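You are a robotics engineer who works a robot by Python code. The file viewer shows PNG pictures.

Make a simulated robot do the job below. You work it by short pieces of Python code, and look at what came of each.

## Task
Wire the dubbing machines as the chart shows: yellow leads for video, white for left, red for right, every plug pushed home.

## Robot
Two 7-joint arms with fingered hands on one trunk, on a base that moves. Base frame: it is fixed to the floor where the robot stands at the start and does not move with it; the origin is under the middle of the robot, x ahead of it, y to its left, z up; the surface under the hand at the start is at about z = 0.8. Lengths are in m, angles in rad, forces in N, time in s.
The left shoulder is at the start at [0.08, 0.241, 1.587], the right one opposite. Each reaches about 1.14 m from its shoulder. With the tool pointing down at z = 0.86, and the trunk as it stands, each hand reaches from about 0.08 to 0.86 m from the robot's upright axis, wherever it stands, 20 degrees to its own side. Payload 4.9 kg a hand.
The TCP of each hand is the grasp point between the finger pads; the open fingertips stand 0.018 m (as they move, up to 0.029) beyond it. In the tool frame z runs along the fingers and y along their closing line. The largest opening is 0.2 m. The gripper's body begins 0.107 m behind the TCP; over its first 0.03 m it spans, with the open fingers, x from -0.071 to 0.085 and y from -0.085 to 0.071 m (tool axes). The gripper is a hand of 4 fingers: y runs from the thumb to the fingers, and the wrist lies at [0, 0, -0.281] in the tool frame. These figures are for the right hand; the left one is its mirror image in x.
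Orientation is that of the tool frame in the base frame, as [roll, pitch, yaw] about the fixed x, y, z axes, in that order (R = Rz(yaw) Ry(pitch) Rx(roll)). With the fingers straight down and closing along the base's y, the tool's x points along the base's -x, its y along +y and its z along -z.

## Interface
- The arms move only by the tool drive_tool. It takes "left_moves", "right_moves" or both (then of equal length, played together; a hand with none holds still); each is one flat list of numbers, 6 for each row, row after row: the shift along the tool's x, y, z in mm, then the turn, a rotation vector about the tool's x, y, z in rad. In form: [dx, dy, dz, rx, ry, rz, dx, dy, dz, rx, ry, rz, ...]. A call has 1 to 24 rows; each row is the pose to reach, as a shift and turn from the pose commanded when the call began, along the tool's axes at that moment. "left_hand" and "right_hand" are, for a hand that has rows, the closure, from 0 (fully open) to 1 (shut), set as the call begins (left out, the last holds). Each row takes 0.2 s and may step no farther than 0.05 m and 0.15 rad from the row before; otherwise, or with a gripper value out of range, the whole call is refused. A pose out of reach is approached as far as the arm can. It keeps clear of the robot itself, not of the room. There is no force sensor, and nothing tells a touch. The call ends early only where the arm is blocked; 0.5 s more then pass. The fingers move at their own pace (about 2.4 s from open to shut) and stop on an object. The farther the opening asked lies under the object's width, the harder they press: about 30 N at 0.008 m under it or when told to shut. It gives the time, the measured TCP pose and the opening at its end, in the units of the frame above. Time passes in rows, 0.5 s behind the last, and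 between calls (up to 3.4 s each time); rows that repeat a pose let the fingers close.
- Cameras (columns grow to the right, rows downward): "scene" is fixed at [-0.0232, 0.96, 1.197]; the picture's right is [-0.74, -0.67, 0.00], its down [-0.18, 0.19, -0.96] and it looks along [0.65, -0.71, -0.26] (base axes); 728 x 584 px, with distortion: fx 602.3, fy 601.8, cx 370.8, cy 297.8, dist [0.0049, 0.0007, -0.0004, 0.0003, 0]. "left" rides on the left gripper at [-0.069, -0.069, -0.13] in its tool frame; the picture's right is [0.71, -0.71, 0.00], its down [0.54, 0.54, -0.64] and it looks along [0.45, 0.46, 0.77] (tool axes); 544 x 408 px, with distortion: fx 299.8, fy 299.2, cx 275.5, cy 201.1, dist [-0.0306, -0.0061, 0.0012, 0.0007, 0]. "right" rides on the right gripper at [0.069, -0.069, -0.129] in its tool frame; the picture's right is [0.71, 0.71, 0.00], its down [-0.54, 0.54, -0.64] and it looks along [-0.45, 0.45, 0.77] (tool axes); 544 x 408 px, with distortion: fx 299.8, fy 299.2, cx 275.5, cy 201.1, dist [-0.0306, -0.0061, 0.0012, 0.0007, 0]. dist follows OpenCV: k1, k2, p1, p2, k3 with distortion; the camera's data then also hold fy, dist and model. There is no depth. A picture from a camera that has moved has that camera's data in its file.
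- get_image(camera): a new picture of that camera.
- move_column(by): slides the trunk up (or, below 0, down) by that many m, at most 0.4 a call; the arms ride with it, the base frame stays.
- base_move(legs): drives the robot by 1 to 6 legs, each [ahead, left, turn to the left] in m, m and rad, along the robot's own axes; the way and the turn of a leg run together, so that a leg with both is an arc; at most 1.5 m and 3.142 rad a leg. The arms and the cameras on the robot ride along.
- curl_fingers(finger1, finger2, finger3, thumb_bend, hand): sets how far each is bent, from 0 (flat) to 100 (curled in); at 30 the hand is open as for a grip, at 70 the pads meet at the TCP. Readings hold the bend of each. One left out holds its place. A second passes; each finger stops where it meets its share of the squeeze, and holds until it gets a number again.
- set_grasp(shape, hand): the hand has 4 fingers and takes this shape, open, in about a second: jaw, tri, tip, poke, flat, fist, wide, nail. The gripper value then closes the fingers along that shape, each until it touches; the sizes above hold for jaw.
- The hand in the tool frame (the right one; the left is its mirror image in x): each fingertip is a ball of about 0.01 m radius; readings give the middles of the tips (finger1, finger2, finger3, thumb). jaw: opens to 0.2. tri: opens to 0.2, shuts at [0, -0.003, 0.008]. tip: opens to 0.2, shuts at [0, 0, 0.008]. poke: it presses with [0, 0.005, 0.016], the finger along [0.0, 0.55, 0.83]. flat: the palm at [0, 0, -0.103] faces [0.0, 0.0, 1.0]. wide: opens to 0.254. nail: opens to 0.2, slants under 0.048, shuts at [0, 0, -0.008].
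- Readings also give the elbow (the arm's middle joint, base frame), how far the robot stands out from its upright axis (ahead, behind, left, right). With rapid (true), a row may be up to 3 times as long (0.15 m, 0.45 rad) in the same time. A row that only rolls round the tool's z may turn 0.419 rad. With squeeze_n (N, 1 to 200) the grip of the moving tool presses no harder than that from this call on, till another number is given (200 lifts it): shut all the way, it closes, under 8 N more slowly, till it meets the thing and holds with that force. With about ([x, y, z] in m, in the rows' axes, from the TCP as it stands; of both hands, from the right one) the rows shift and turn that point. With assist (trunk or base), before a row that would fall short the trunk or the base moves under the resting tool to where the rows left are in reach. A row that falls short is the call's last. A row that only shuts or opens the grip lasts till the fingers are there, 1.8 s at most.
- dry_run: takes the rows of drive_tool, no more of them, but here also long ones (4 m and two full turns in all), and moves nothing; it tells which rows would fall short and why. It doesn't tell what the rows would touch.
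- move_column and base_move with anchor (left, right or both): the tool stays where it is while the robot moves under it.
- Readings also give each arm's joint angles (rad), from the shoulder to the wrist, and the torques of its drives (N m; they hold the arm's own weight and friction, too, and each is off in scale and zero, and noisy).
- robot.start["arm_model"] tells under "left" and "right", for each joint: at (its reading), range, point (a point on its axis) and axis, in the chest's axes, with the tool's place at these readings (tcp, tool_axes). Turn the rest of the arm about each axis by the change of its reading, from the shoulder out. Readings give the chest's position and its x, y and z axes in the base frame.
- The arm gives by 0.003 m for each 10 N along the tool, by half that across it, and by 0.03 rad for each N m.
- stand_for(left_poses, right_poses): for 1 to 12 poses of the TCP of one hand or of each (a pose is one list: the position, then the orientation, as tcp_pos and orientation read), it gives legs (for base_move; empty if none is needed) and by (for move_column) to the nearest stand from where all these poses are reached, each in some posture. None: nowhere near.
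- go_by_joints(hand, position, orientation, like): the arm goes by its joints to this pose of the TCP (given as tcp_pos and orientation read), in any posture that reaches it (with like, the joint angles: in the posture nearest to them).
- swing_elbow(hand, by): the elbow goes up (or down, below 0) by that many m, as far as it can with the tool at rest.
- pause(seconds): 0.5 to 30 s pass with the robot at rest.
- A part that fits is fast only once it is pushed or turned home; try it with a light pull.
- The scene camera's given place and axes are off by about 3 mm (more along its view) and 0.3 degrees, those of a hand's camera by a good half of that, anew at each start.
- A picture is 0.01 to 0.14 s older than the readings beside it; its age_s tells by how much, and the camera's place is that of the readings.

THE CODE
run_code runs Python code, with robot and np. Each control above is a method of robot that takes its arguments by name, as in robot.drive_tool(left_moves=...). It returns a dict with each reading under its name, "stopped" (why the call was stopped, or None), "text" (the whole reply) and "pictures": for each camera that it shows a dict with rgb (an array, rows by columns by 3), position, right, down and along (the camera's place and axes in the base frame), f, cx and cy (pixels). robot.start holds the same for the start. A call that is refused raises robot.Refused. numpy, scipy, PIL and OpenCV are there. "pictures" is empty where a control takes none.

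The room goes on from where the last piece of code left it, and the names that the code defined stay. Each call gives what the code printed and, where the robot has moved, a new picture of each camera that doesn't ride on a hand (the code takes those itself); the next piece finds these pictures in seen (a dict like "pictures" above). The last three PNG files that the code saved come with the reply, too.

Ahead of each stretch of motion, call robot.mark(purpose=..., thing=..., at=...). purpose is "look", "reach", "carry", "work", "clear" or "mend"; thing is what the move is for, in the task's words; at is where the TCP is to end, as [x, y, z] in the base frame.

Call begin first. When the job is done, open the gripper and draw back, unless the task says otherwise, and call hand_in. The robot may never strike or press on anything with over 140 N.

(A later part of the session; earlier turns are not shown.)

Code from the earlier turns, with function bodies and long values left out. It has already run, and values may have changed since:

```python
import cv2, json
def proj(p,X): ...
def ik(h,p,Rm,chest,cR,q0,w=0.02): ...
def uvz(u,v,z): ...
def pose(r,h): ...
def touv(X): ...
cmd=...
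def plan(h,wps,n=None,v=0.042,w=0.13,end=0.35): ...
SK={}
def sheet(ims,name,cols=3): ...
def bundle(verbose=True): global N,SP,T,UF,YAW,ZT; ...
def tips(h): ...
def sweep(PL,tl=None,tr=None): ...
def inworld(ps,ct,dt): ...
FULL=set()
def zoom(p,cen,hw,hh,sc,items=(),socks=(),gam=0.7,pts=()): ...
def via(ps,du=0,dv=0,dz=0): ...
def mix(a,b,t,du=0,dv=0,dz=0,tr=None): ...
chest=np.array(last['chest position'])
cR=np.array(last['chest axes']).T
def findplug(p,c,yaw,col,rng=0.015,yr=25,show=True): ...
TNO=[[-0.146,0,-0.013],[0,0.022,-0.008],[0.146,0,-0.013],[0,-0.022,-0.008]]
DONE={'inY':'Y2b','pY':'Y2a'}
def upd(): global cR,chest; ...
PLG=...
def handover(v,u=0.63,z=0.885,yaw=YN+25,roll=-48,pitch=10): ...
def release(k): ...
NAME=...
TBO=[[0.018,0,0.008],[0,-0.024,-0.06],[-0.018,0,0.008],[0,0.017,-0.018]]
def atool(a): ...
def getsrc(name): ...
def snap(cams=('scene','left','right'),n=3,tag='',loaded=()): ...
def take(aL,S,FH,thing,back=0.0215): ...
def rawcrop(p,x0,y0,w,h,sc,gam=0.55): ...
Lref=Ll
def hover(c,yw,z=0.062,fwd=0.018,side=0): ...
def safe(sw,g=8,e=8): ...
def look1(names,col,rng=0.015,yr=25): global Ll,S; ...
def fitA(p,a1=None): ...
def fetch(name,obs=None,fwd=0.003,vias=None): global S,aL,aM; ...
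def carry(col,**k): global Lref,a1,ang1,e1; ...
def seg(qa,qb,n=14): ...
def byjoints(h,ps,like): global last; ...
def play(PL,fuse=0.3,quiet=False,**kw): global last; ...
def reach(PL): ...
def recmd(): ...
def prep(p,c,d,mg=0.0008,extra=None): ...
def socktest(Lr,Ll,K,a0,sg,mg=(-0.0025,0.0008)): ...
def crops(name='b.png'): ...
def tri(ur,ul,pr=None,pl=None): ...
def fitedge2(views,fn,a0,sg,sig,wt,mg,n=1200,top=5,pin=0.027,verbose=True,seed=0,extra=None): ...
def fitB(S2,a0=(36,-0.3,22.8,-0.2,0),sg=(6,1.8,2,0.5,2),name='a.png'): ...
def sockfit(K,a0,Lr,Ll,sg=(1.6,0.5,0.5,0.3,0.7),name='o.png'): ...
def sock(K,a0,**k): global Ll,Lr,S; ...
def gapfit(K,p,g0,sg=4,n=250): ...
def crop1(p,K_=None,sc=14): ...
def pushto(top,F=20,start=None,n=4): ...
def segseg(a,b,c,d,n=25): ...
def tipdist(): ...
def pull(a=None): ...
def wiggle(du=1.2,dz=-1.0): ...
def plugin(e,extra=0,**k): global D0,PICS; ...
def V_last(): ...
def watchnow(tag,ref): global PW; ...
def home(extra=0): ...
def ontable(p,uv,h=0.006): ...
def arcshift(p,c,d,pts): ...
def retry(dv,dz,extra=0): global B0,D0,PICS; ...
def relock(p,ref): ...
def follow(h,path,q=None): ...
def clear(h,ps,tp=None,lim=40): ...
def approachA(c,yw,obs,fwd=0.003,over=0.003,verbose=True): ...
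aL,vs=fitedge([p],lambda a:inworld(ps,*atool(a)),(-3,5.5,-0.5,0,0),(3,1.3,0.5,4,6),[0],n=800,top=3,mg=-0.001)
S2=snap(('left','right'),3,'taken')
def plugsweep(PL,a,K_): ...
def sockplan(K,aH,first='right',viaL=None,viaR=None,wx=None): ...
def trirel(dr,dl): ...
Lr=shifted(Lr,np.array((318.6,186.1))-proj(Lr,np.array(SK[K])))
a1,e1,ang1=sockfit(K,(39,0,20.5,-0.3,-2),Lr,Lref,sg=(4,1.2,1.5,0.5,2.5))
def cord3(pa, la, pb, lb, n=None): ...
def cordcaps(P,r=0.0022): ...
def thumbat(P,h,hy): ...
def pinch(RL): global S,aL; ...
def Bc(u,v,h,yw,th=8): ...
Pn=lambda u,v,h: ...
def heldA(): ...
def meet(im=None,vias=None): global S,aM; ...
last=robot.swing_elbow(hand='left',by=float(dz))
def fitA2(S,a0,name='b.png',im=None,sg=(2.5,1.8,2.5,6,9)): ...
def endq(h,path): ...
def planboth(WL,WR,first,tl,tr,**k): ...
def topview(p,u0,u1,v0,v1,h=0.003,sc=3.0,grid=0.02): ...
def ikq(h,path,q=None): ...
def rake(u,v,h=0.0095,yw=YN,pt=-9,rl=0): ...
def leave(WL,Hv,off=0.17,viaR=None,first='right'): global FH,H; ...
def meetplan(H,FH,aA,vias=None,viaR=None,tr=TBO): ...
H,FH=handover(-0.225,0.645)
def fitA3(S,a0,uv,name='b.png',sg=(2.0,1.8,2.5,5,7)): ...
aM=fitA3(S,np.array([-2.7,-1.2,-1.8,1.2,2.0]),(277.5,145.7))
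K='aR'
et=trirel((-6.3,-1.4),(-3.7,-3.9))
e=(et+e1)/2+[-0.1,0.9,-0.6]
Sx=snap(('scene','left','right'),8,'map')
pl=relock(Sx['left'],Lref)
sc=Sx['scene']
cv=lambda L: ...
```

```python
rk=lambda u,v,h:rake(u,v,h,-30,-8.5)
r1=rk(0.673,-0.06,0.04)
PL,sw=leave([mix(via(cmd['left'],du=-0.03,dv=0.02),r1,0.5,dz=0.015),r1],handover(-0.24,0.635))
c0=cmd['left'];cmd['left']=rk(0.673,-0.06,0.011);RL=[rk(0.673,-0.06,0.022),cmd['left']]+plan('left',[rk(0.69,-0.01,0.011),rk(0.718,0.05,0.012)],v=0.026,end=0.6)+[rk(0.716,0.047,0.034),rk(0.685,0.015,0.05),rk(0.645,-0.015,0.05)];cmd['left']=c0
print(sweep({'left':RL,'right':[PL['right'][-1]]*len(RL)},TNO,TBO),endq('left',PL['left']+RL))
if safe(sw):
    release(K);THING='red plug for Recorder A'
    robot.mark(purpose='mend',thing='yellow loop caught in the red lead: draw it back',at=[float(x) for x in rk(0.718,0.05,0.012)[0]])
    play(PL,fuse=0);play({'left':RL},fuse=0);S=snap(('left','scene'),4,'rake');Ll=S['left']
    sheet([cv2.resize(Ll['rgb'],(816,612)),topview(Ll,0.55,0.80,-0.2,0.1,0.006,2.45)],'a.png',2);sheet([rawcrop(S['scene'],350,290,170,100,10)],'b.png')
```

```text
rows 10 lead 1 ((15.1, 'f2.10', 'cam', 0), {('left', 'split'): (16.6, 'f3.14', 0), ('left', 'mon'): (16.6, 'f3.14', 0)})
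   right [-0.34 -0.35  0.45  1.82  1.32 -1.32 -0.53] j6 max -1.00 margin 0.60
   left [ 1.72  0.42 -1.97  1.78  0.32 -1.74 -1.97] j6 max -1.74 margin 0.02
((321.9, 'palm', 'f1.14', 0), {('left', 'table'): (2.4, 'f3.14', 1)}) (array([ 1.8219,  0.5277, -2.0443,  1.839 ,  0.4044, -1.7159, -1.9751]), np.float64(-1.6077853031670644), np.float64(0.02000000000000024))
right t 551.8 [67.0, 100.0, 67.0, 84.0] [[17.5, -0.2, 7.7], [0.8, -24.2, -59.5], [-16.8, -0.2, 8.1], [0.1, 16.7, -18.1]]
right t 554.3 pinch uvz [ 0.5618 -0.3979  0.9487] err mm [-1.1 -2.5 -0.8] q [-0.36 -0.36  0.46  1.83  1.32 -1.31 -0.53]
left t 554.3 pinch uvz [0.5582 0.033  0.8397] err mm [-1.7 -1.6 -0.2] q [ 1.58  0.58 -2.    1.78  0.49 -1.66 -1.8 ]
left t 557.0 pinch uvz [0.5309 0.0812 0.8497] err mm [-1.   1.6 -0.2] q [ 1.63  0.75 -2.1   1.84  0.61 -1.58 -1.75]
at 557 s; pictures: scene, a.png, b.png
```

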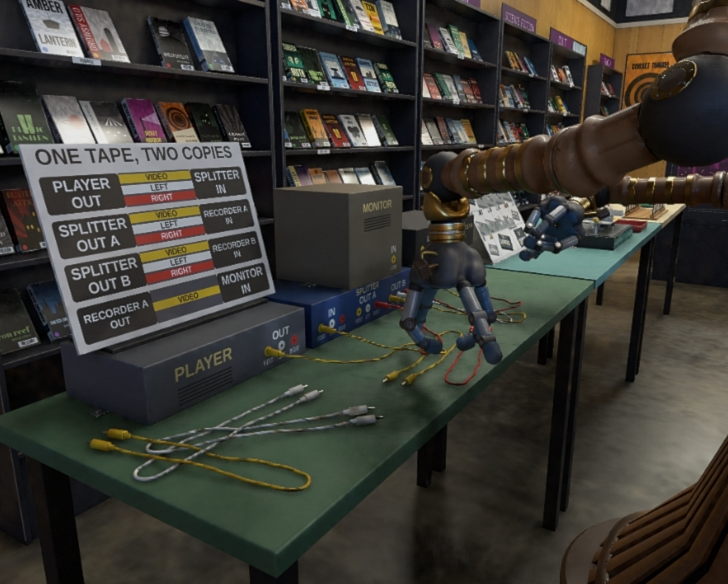

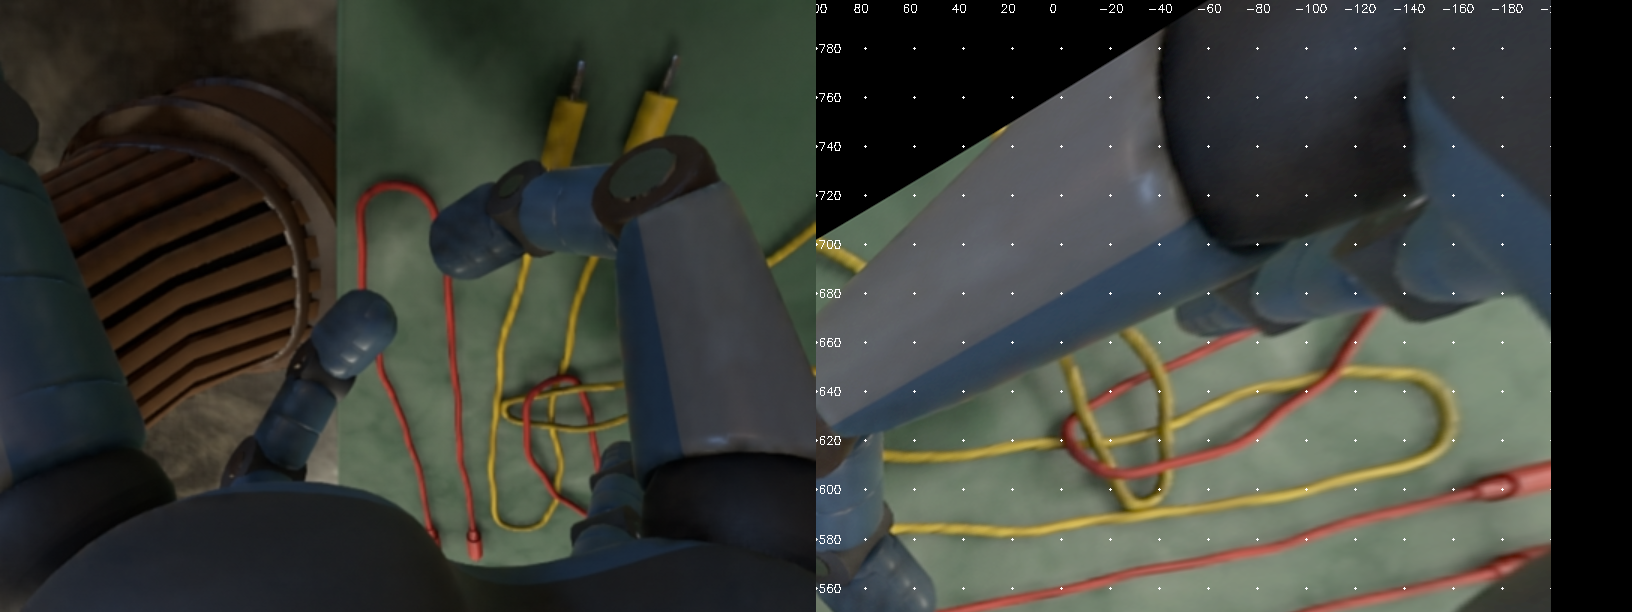

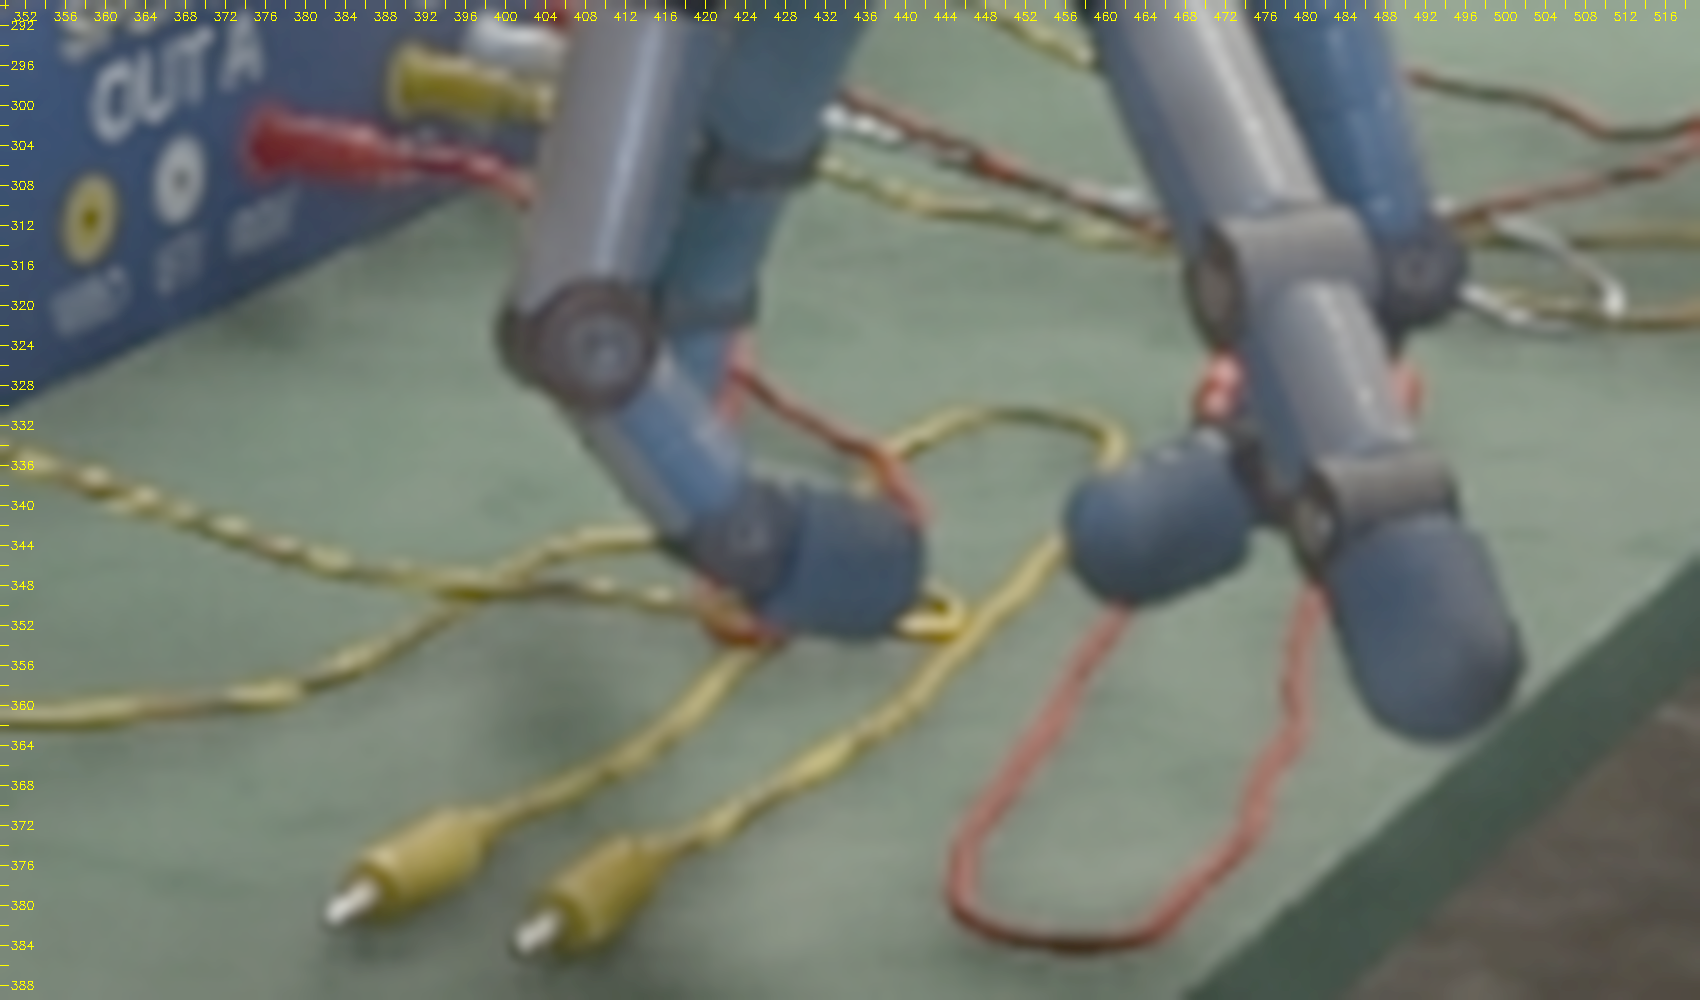

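```python
c0=cmd['left'];s0=rk(0.627,-0.028,0.0135);cmd['left']=s0
RL=[rk(0.63,-0.026,0.032),s0]+plan('left',[rk(0.64,0.025,0.013),rk(0.668,0.078,0.012)],v=0.024,end=0.5)+[rk(0.667,0.072,0.034),rk(0.672,0.04,0.055),rk(0.685,-0.005,0.06),rk(0.70,-0.05,0.06),rk(0.715,-0.09,0.055)];cmd['left']=c0
print(sweep({'left':RL},TNO,TBO),endq('left',RL),reach({'left':RL}))
robot.mark(purpose='mend',thing='red plug pushed under the OUT B cords: draw its lead back by the bend',at=[float(x) for x in rk(0.668,0.078,0.012)[0]])
play({'left':RL},fuse=0);S=snap(('left','scene'),4,'rake');Ll=S['left']
sheet([cv2.resize(Ll['rgb'],(816,612)),topview(Ll,0.55,0.82,-0.32,0.1,0.006,2.2)],'a.png',2);sheet([rawcrop(S['scene'],350,280,170,100,10)],'b.png')
```

```text
((296.8, 'palm', 'f1.14', 12), {('left', 'table'): (3.4, 'f3.14', 7)}) (array([ 1.3201,  0.6648, -1.8937,  1.7204,  0.612 , -1.6438, -1.6609]), np.float64(-1.4396892401255295), np.float64(0.21368803473663678)) True
left t 560.1 pinch uvz [0.6015 0.0052 0.8546] err mm [-0.4  0.6 -0.3] q [ 1.3   0.72 -1.93  1.72  0.67 -1.61 -1.61]
at 560 s; pictures: scene, a.png, b.png
```

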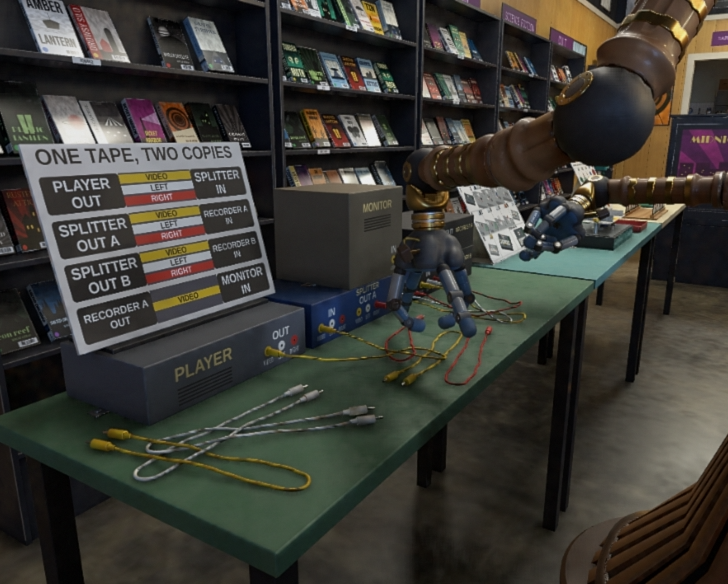

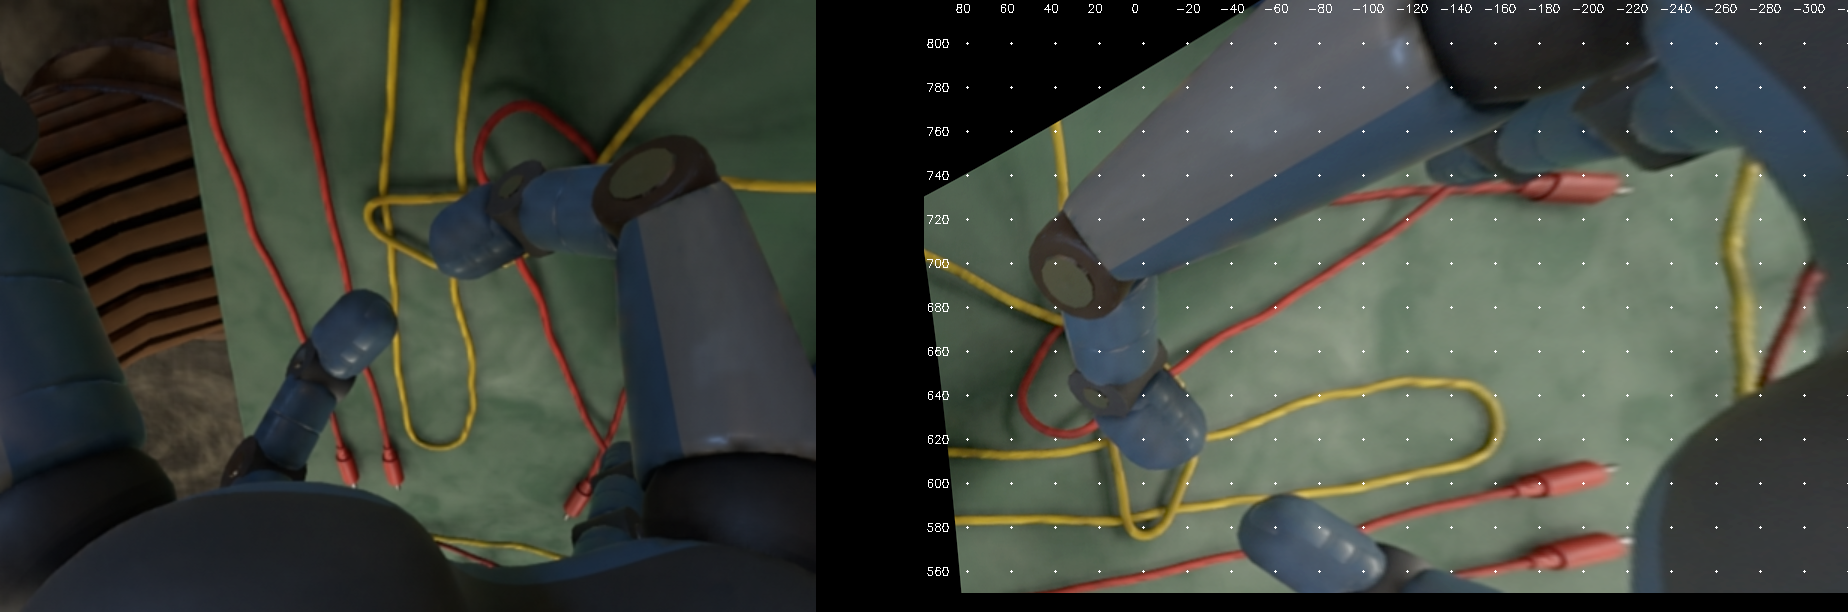

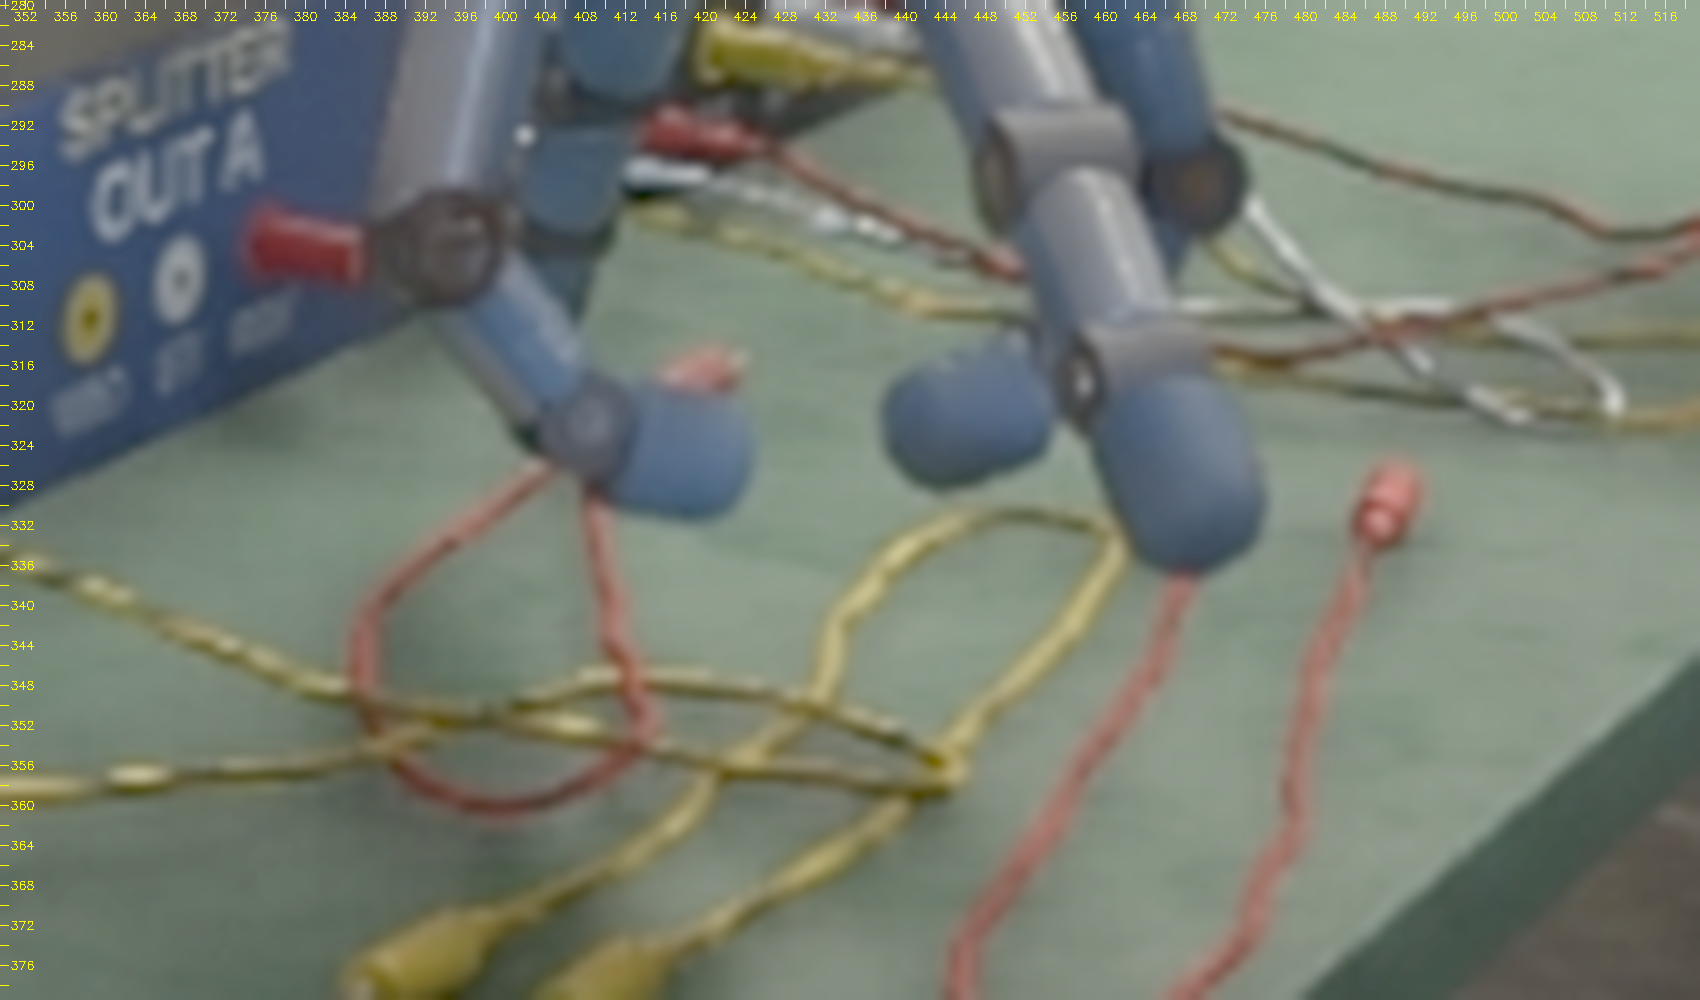

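```python
c0=cmd['left'];s0=rk(0.751,-0.170,0.0085);cmd['left']=s0
RL=[rk(0.735,-0.135,0.055),rk(0.752,-0.17,0.04),rk(0.752,-0.171,0.022),s0]+plan('left',[rk(0.725,-0.168,0.0085),rk(0.692,-0.165,0.0085)],v=0.022,end=0.5)+[rk(0.698,-0.166,0.03),rk(0.70,-0.166,0.06)];cmd['left']=c0
print(sweep({'left':RL},TNO,TBO),endq('left',RL),reach({'left':RL}))
robot.mark(purpose='work',thing='rake the red plug away from the splitter',at=[float(x) for x in rk(0.692,-0.165,0.0085)[0]])
play({'left':RL},fuse=0);S=snap(('left','scene'),4,'rake');Ll=S['left']
sheet([cv2.resize(Ll['rgb'],(816,612)),topview(Ll,0.55,0.82,-0.32,0.1,0.006,2.2)],'a.png',2)
upd();q0=np.array(last['left_joint angles']);hv=hover(uvz(0.68,-0.195,0),-88,z=0.07,fwd=0.03,side=0.008)
for q1 in ([0.68,0.33,-1.21,1.56,0.31,-1.67,-2.5],[0.3,0.3,-0.7,1.5,0.3,-1.6,-2.6]):
    q,ep,er=ik('left',hv[0],hv[1],chest,cR,np.array(q1));print(np.round(q,2),round(ep*1e3,1),np.round(seg(q0,q),3))
print(endq('left',plan('left',[hv])))
```

```text
((218.6, 'palm', 'f1.14', 8), {('left', 'plug aR'): (20.6, 'f3.14', 1), ('left', 'table'): (-0.1, 'f3.14', 3)}) (array([ 1.1946,  0.6686, -1.934 ,  1.7656,  0.632 , -1.6562, -1.4768]), np.float64(-1.5391304815038038), np.float64(0.35093825183451655)) True
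left t 562.6 pinch uvz [ 0.5882 -0.0699  0.8625] err mm [1.3 1.5 2.6] q [ 1.22  0.66 -1.93  1.78  0.62 -1.66 -1.49]
[ 0.62  0.38 -1.25  1.52  0.36 -1.65 -2.64] 0.0 [ 0.031  0.    34.3   84.9    0.2    1.157]
[ 0.33  0.24 -0.79  1.52  0.17 -1.69 -2.81] 0.0 [ 0.066  0.    21.6   84.9    0.264  1.139]
(array([ 0.661 ,  0.8088, -1.7786,  1.5231,  0.8053, -1.3898, -2.2519]), np.float64(-1.3898435270839171), np.float64(0.36613258566404006))
at 563 s; pictures: scene, a.png
```

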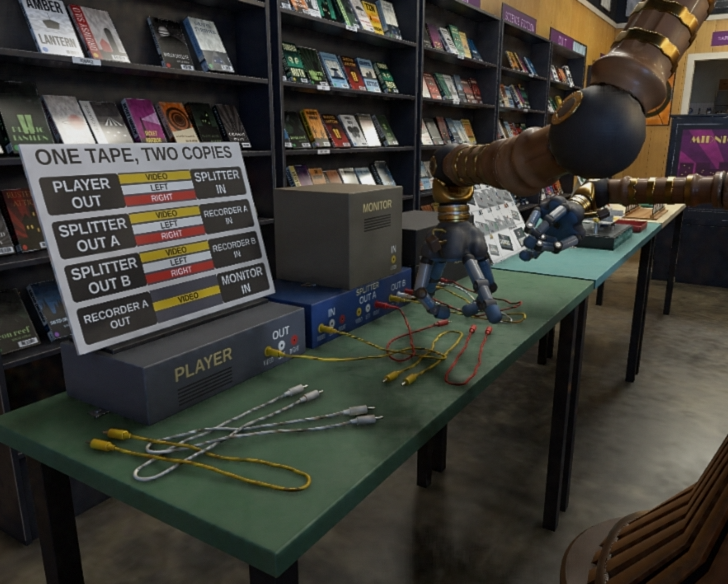

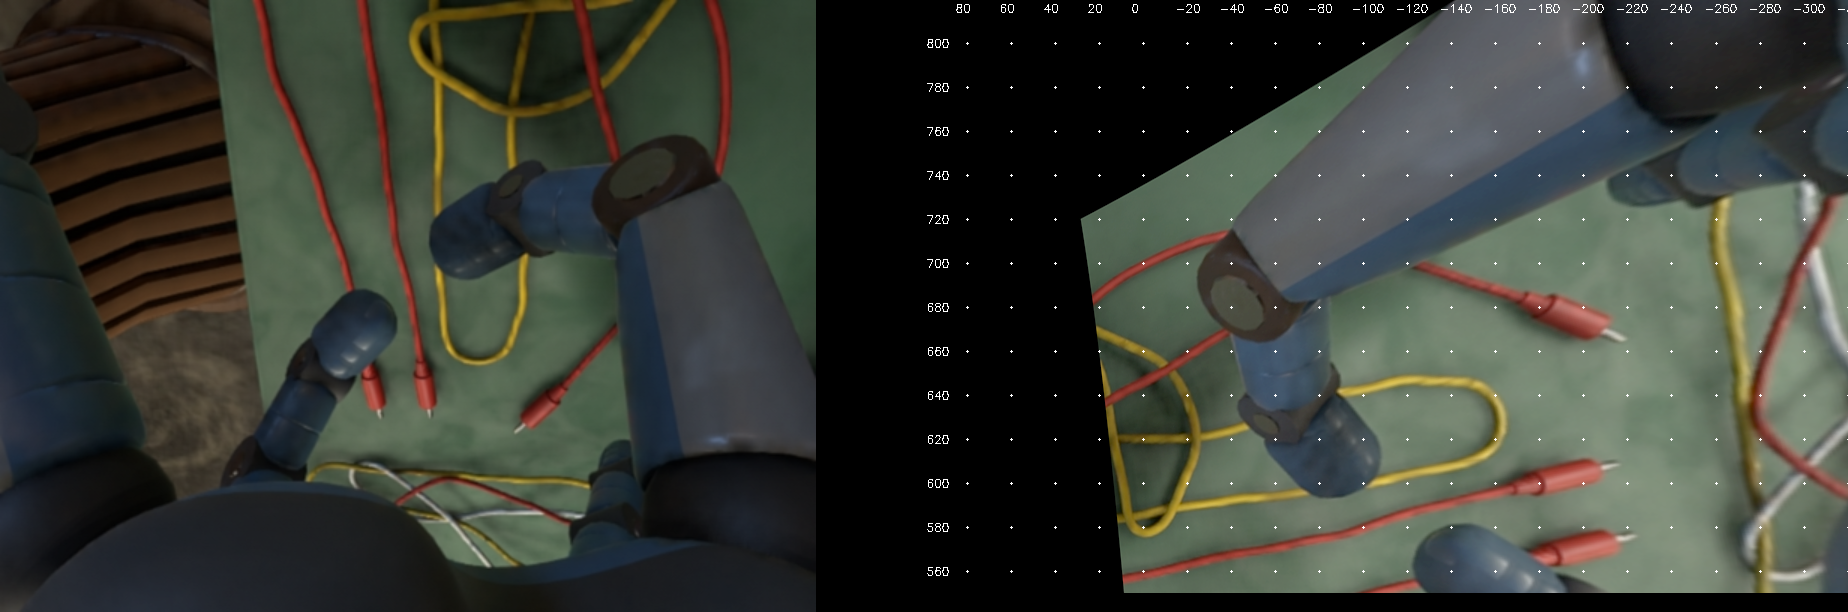

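```python
PLG['R1a']=findplug(Ll,uvz(0.676,-0.196,ZT+0.006),-103,'R',0.005,10);c,yw=PLG['R1a'];hv=hover(c,yw+3,z=0.062,fwd=0.022,side=0.004)
q,ep,er=ik('left',hv[0],hv[1],chest,cR,np.array([0.66,0.42,-1.35,1.53,0.4,-1.62,-2.7]));sg_=seg(q0,q);print(np.round(q,2),np.round(sg_,3))
if sg_[2]>12 and sg_[3]>15:
    robot.mark(purpose='reach',thing=THING,at=[float(x) for x in hv[0]])
    byjoints('left',hv,q);look1(['R1a'],'R',0.008,12)
```

```text
coarse [ 0.6754 -0.1947  0.8046] -101 0.93 fine [ 0.6757 -0.1931  0.8046] -101.6 q 0.96 seen 1.00
[ 0.73  0.41 -1.39  1.55  0.4  -1.62 -2.79] [ 0.023  0.    35.7   68.3    0.179  1.159]
left t 565.3 None err [-0.  -0.8  0.1] [ 0.75  0.4  -1.41  1.57  0.4  -1.63 -2.78]
no sockets
R1a coarse [ 0.6742 -0.1941  0.8046] -102 0.98 fine [ 0.6741 -0.1937  0.8046] -103.3 q 0.96 seen 1.00
at 565 s; pictures: scene, a.png
```

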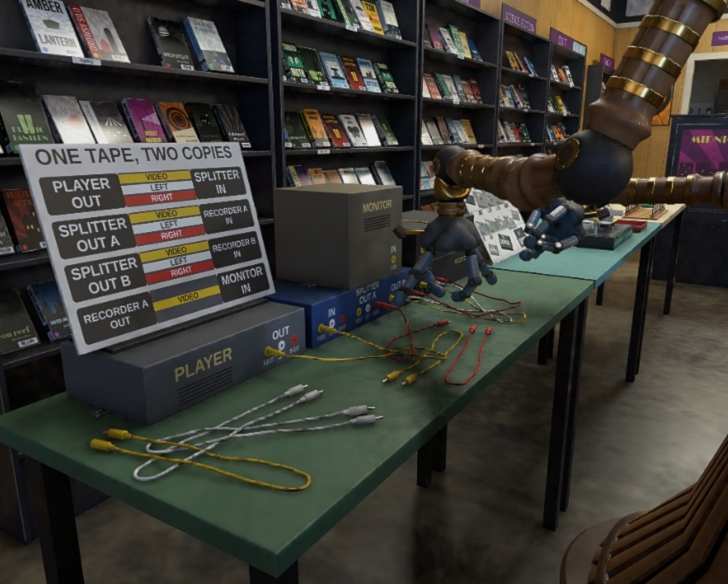

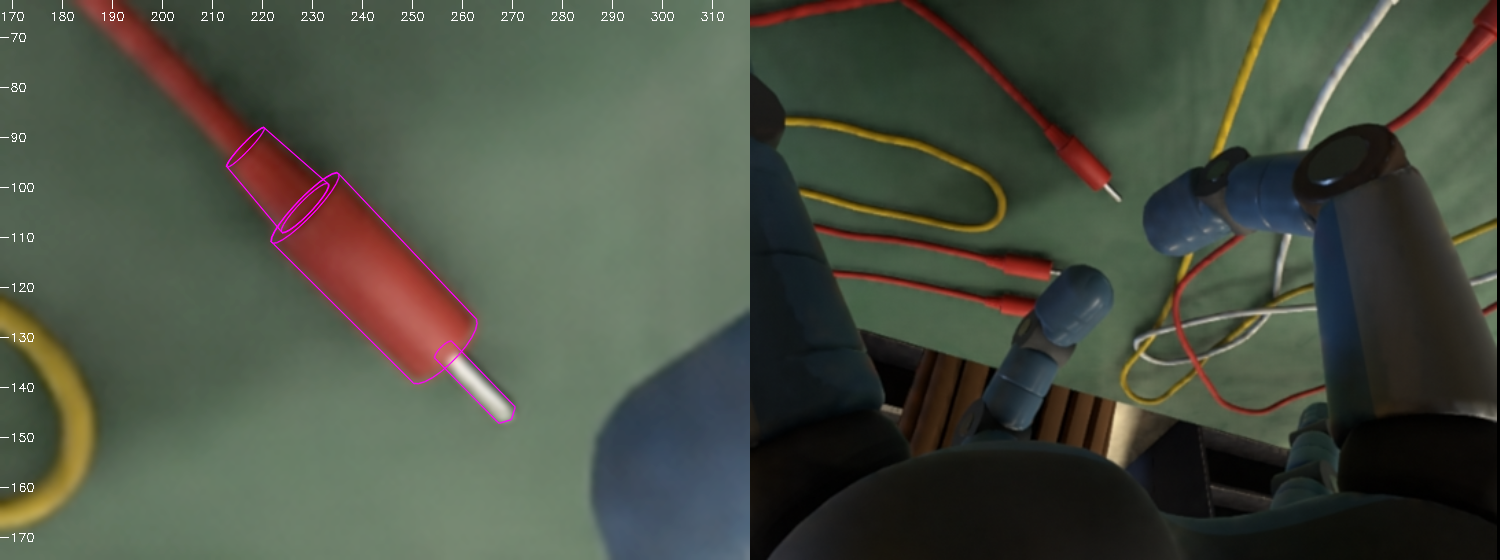

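```python
def meet(im=None,vias=None,tr=TBO):
    global aM,S
    PL,sw=meetplan(H,FH,aL,vias,tr=tr)
    if not safe(sw,3,5): print('CHECK PATH');return False
    robot.mark(purpose='carry',thing=THING+', to the right hand',at=[float(x) for x in PL['left'][-1][0]])
    r=play(PL,quiet=True);tips('left')
    S=snap(('left','right'),3,'meet')
    if not heldA(): print('LOST?');sheet([S['left']['rgb'],S['right']['rgb']],'b.png',2);return False
    aM,im2=fitA(S['left'],aL);cd=inworld(pose(S['left']['read'],'left'),*atool(aM));print('rear px',np.round(proj(S['right'],cd[0]-0.0232*cd[1]),1))
    sheet([im2,zoom(S['right'],cd[0]-0.02*cd[1],32,26,11,[cd])],'b.png',2);return True
H,FH=handover(-0.165,0.64,0.88);PLG['R1a']=(PLG['R1a'][0],-101)
ok=fetch('R1a',obs=None,fwd=0.003);print(ok)
```

```text
end clear {'table': (-5.6, 'f2.14')}
left t 566.8 pinch uvz [ 0.6722 -0.1965  0.7929] err mm [-0.9 -0.5  1.1] q [ 0.79  0.48 -1.57  1.43  0.48 -1.44 -2.78]
tip heights mm f2 10.2 th 10.7
spacing 24.5 t 569.0 [22.0, 75.0, 22.0, 63.0] [[-122.2, 0.7, 4.6], [0.5, 11.6, -10.8], [120.7, 0.1, 4.1], [-0.7, -12.9, -9.1]]
edge fit [-2.8 -1.2 -2.3  1.2 -3.7] scores [68] off [] alts [68, 67, 62]
rows 20 lead 0 ((25.4, 'f2.12', 'f1.14', 19), {('left', 'table'): (23.8, 'f1.14', 0)})
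   left [ 1.41 -0.34 -0.88  1.72  0.58 -1.55 -1.8 ] j6 max -1.52 margin 0.27
   right [-0.47 -0.19  0.17  1.58  1.22 -0.92 -0.47] j6 max -0.92 margin 0.70
t 573.8 [26.0, 74.0, 26.0, 63.0] [[-114.3, 0.0, 6.5], [0.4, 12.0, -8.7], [115.2, -0.2, 5.6], [0.5, -13.4, -8.3]]
edge fit [-4.3 -2.5 -2.3  1.  -2.2] scores [50] off [] alts [47, 47, 45]
rear px [279.1 142.1]
True
at 574 s; pictures: scene, a.png, b.png
```

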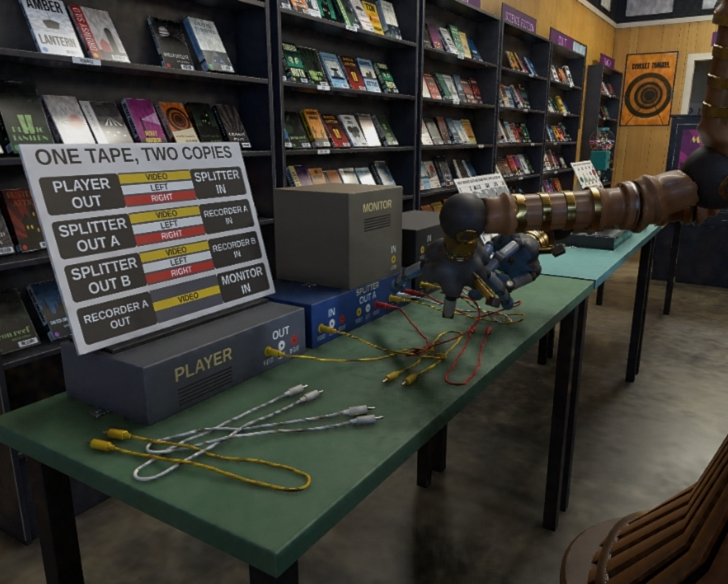

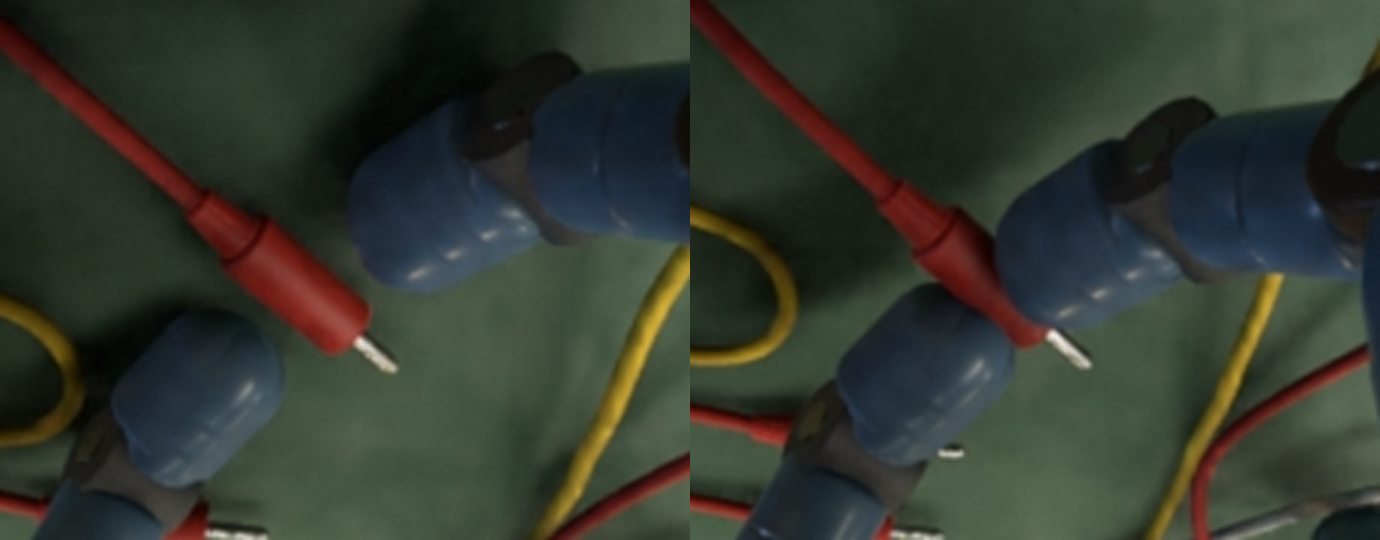

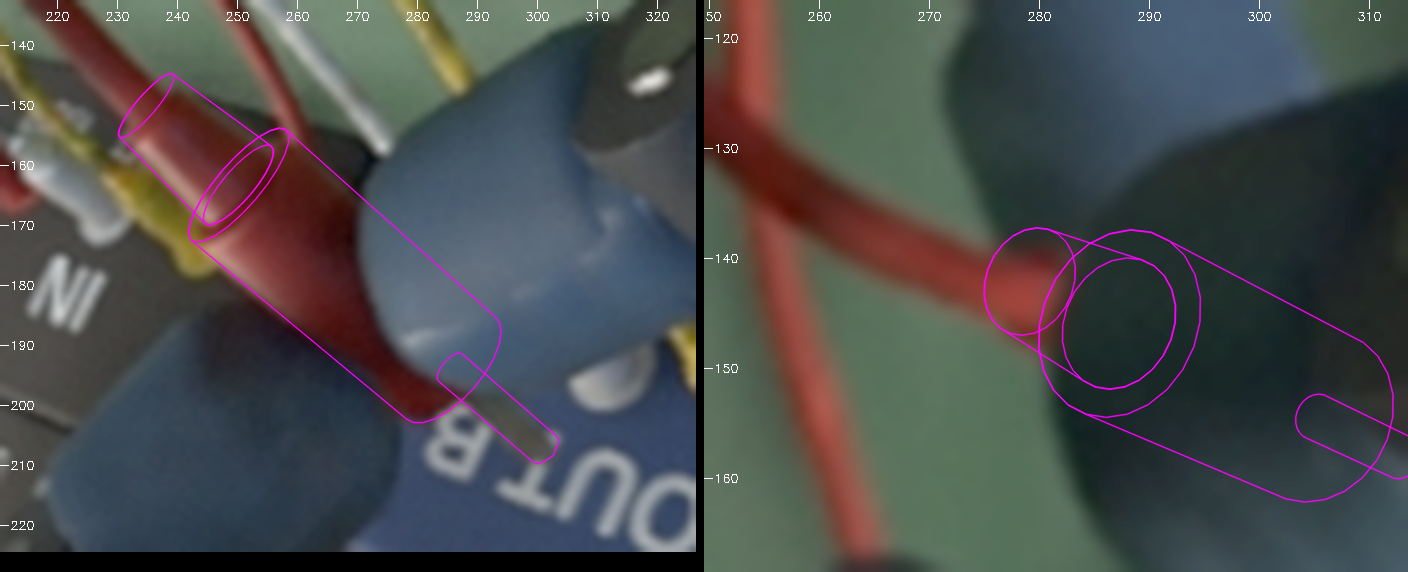

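```python
aM=fitA3(S,aM,(280,143.8)); print(aM)
import types
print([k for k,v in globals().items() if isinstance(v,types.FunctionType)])
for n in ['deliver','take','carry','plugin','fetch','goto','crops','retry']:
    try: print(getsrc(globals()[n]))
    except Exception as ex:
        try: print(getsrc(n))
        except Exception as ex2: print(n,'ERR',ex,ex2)
```

```text
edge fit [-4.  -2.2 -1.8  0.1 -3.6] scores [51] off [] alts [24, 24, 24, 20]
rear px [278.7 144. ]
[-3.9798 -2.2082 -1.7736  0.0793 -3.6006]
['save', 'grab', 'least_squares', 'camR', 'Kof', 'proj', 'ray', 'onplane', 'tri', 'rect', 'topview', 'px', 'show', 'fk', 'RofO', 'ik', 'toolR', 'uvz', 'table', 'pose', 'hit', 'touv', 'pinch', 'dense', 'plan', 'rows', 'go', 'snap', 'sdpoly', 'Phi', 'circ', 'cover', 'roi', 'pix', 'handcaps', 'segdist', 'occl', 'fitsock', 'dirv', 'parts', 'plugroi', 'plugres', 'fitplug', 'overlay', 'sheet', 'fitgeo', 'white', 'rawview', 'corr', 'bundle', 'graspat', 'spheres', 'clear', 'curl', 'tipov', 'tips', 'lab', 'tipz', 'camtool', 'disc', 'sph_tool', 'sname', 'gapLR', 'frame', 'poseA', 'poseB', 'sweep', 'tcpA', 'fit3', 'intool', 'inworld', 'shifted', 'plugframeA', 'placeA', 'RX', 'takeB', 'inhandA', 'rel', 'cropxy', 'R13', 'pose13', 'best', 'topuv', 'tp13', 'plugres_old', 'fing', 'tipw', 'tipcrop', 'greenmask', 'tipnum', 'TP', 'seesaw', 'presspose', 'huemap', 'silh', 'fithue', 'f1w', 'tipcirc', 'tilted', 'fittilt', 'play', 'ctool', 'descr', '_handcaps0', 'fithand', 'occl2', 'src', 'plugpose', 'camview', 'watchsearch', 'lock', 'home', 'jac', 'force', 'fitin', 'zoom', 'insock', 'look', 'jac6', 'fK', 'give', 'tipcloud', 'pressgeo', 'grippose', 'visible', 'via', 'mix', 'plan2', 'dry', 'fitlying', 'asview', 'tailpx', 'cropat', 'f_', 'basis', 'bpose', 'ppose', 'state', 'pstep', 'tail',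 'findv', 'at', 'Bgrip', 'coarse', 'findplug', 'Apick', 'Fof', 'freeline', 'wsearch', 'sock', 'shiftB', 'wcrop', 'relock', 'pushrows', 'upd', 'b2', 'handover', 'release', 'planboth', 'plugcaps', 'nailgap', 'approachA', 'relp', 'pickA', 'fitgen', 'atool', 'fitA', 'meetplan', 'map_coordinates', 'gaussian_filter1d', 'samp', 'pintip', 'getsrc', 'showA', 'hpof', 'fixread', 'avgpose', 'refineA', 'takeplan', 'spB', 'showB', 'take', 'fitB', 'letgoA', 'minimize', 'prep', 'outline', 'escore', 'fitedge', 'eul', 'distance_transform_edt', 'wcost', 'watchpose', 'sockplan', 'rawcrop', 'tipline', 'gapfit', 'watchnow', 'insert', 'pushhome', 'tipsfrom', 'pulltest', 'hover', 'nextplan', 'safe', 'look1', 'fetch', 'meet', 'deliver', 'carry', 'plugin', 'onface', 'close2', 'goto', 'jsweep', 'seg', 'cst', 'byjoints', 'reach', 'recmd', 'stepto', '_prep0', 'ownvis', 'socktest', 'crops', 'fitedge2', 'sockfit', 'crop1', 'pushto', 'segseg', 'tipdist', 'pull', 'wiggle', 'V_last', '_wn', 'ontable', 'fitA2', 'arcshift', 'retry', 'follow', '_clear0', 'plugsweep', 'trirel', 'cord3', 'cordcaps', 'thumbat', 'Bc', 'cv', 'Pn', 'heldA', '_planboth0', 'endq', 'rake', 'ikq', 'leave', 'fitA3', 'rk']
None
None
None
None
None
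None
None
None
at 574 s; pictures: b.png
```

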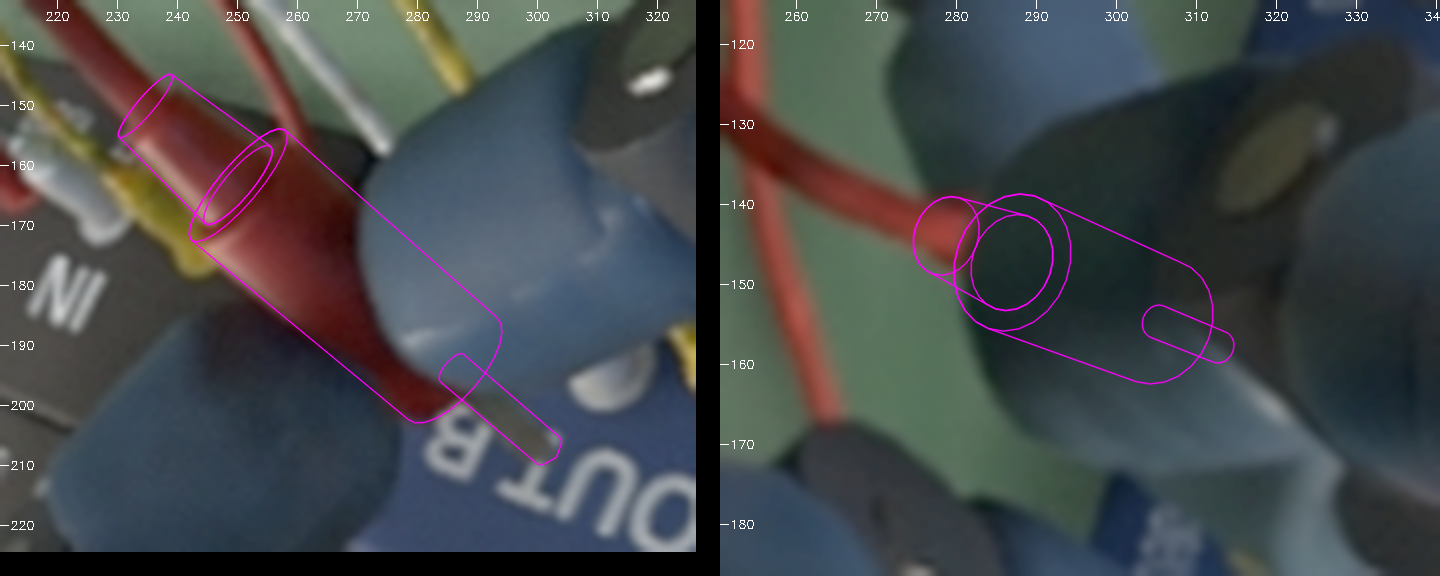

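```python
K='RAR';aH=take(aM,S,FH,THING,0.0218);print(aH)
print(touv(np.array(SK[K])),NAME[K])
PL,sw=sockplan(K,aH);print(sw,len(PL['right']))
sheet([S2['left']['rgb'],S2['right']['rgb']],'c.png',2)
```

```text
3 [(3.4, 'f2.13', 'th.14'), (6.1, 'th.14', 'f3.14'), (6.5, 'th.14', 'f1.14')]
right t 576.8 [70.0, 100.0, 70.0, 84.0] [[10.3, -0.4, 7.9], [-0.3, -24.7, -59.6], [-9.8, -0.5, 8.2], [-0.2, 16.5, -17.0]]
B spacing 20.1
B spacing 20.1
edge fit [30.2  0.2 21.9 -0.3 -0.5] scores [13, 102] off [[1.7, -1.0]] alts [86, 85, 84, 84, 84]
[30.1794  0.1898 21.8789 -0.2932 -0.5062]
[ 0.8192 -0.4454  0.9247] Recorder A IN right
rows 11 lead 1 ((15.4, 'f2.12', 'cam', 10), {('left', 'rec'): (16.9, 'f3.14', 10)})
   right [-0.36  0.02  0.15  1.79 -0.1  -1.29  0.2 ] j6 max -0.87 margin 0.60
   left [ 0.59  0.52 -1.13  1.53  1.18 -1.73 -1.04] j6 max -1.66 margin 0.17
plugs (75.7, 'RBR', 'f3.14', 10, 11)
((15.4, 'f2.12', 'cam', 10), {('left', 'rec'): (16.9, 'f3.14', 10)}) 11
at 578 s; pictures: scene, a.png, c.png
```

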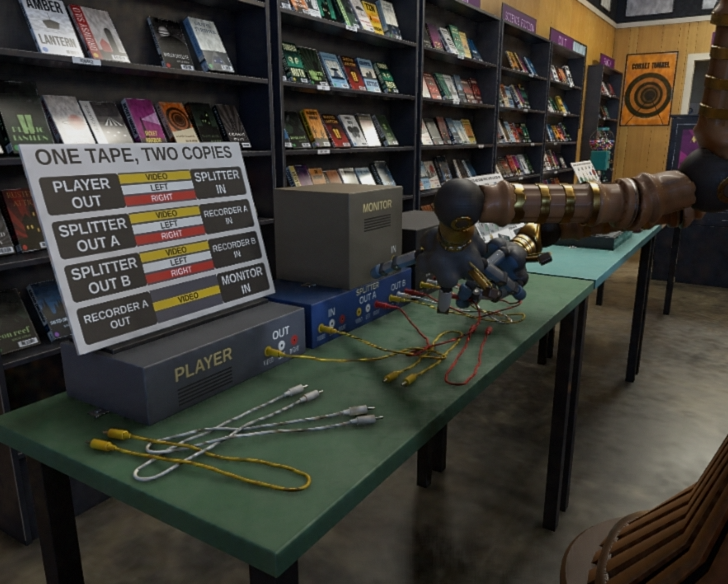

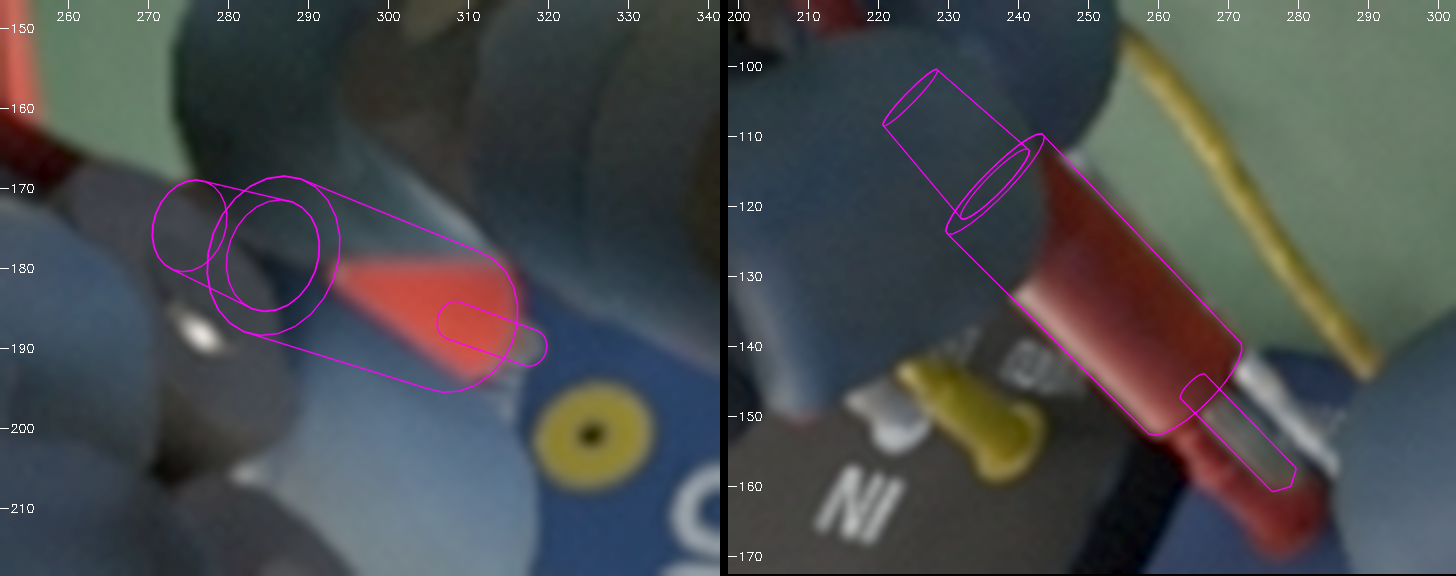

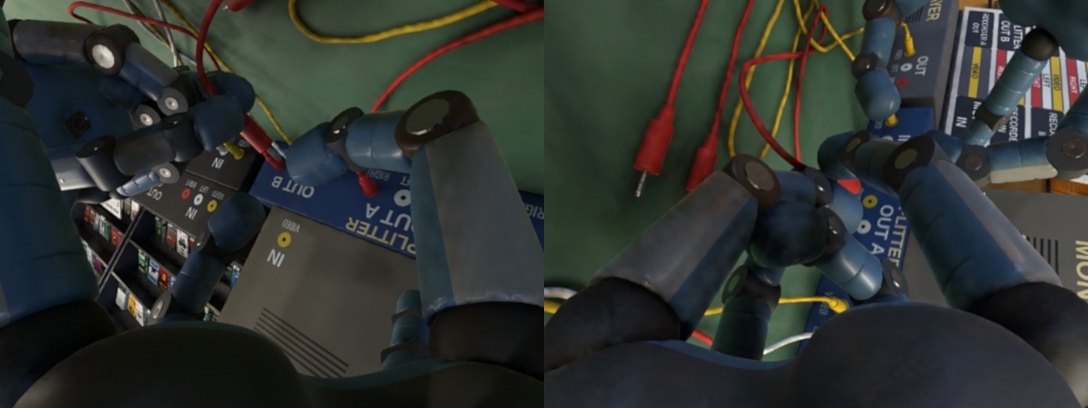

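```python
ok=carry('red');print(ok,a1,e1,ang1);crops();sheet([Ll['rgb'],Lr['rgb']],'c.png',2)
```

```text
rows 11 lead 1 ((15.4, 'f2.12', 'cam', 10), {('left', 'rec'): (16.9, 'f3.14', 10)})
   right [-0.36  0.02  0.15  1.79 -0.1  -1.29  0.2 ] j6 max -0.87 margin 0.60
   left [ 0.59  0.52 -1.13  1.53  1.18 -1.73 -1.04] j6 max -1.66 margin 0.17
plugs (75.7, 'RBR', 'f3.14', 10, 11)
B spacing 20.1
left lock mm [-0.1 -0.3  0.4] mrad [-0.5 -0.5 -0.5] [('RAR', [-0.1, 0.0])]
right lock mm [-0.1 -1.3 -0.2] mrad [-0.2  0.1 -0.4] [('RAY', [-0.1, 0.0])]
edge fit [31.   0.7 21.6 -0.3 -0.7] scores [4, 26] off [[0.2, -0.1]] alts [25, 25, 25]
pin tip - socket [-4.3 -0.7 -2.8] (shift [ 0.1  0.  -0.1] ) yaw, pitch [-0.1 -0.9]
True [30.9931  0.7086 21.6296 -0.3309 -0.6567] [-4.3318 -0.7061 -2.8236] [-0.1237 -0.9316]
socket px [323.  192.6] [378.  279.3] tip px [317.6 188.8] [376.2 274.8]
at 581 s; pictures: scene, o.png, b.png, c.png
```

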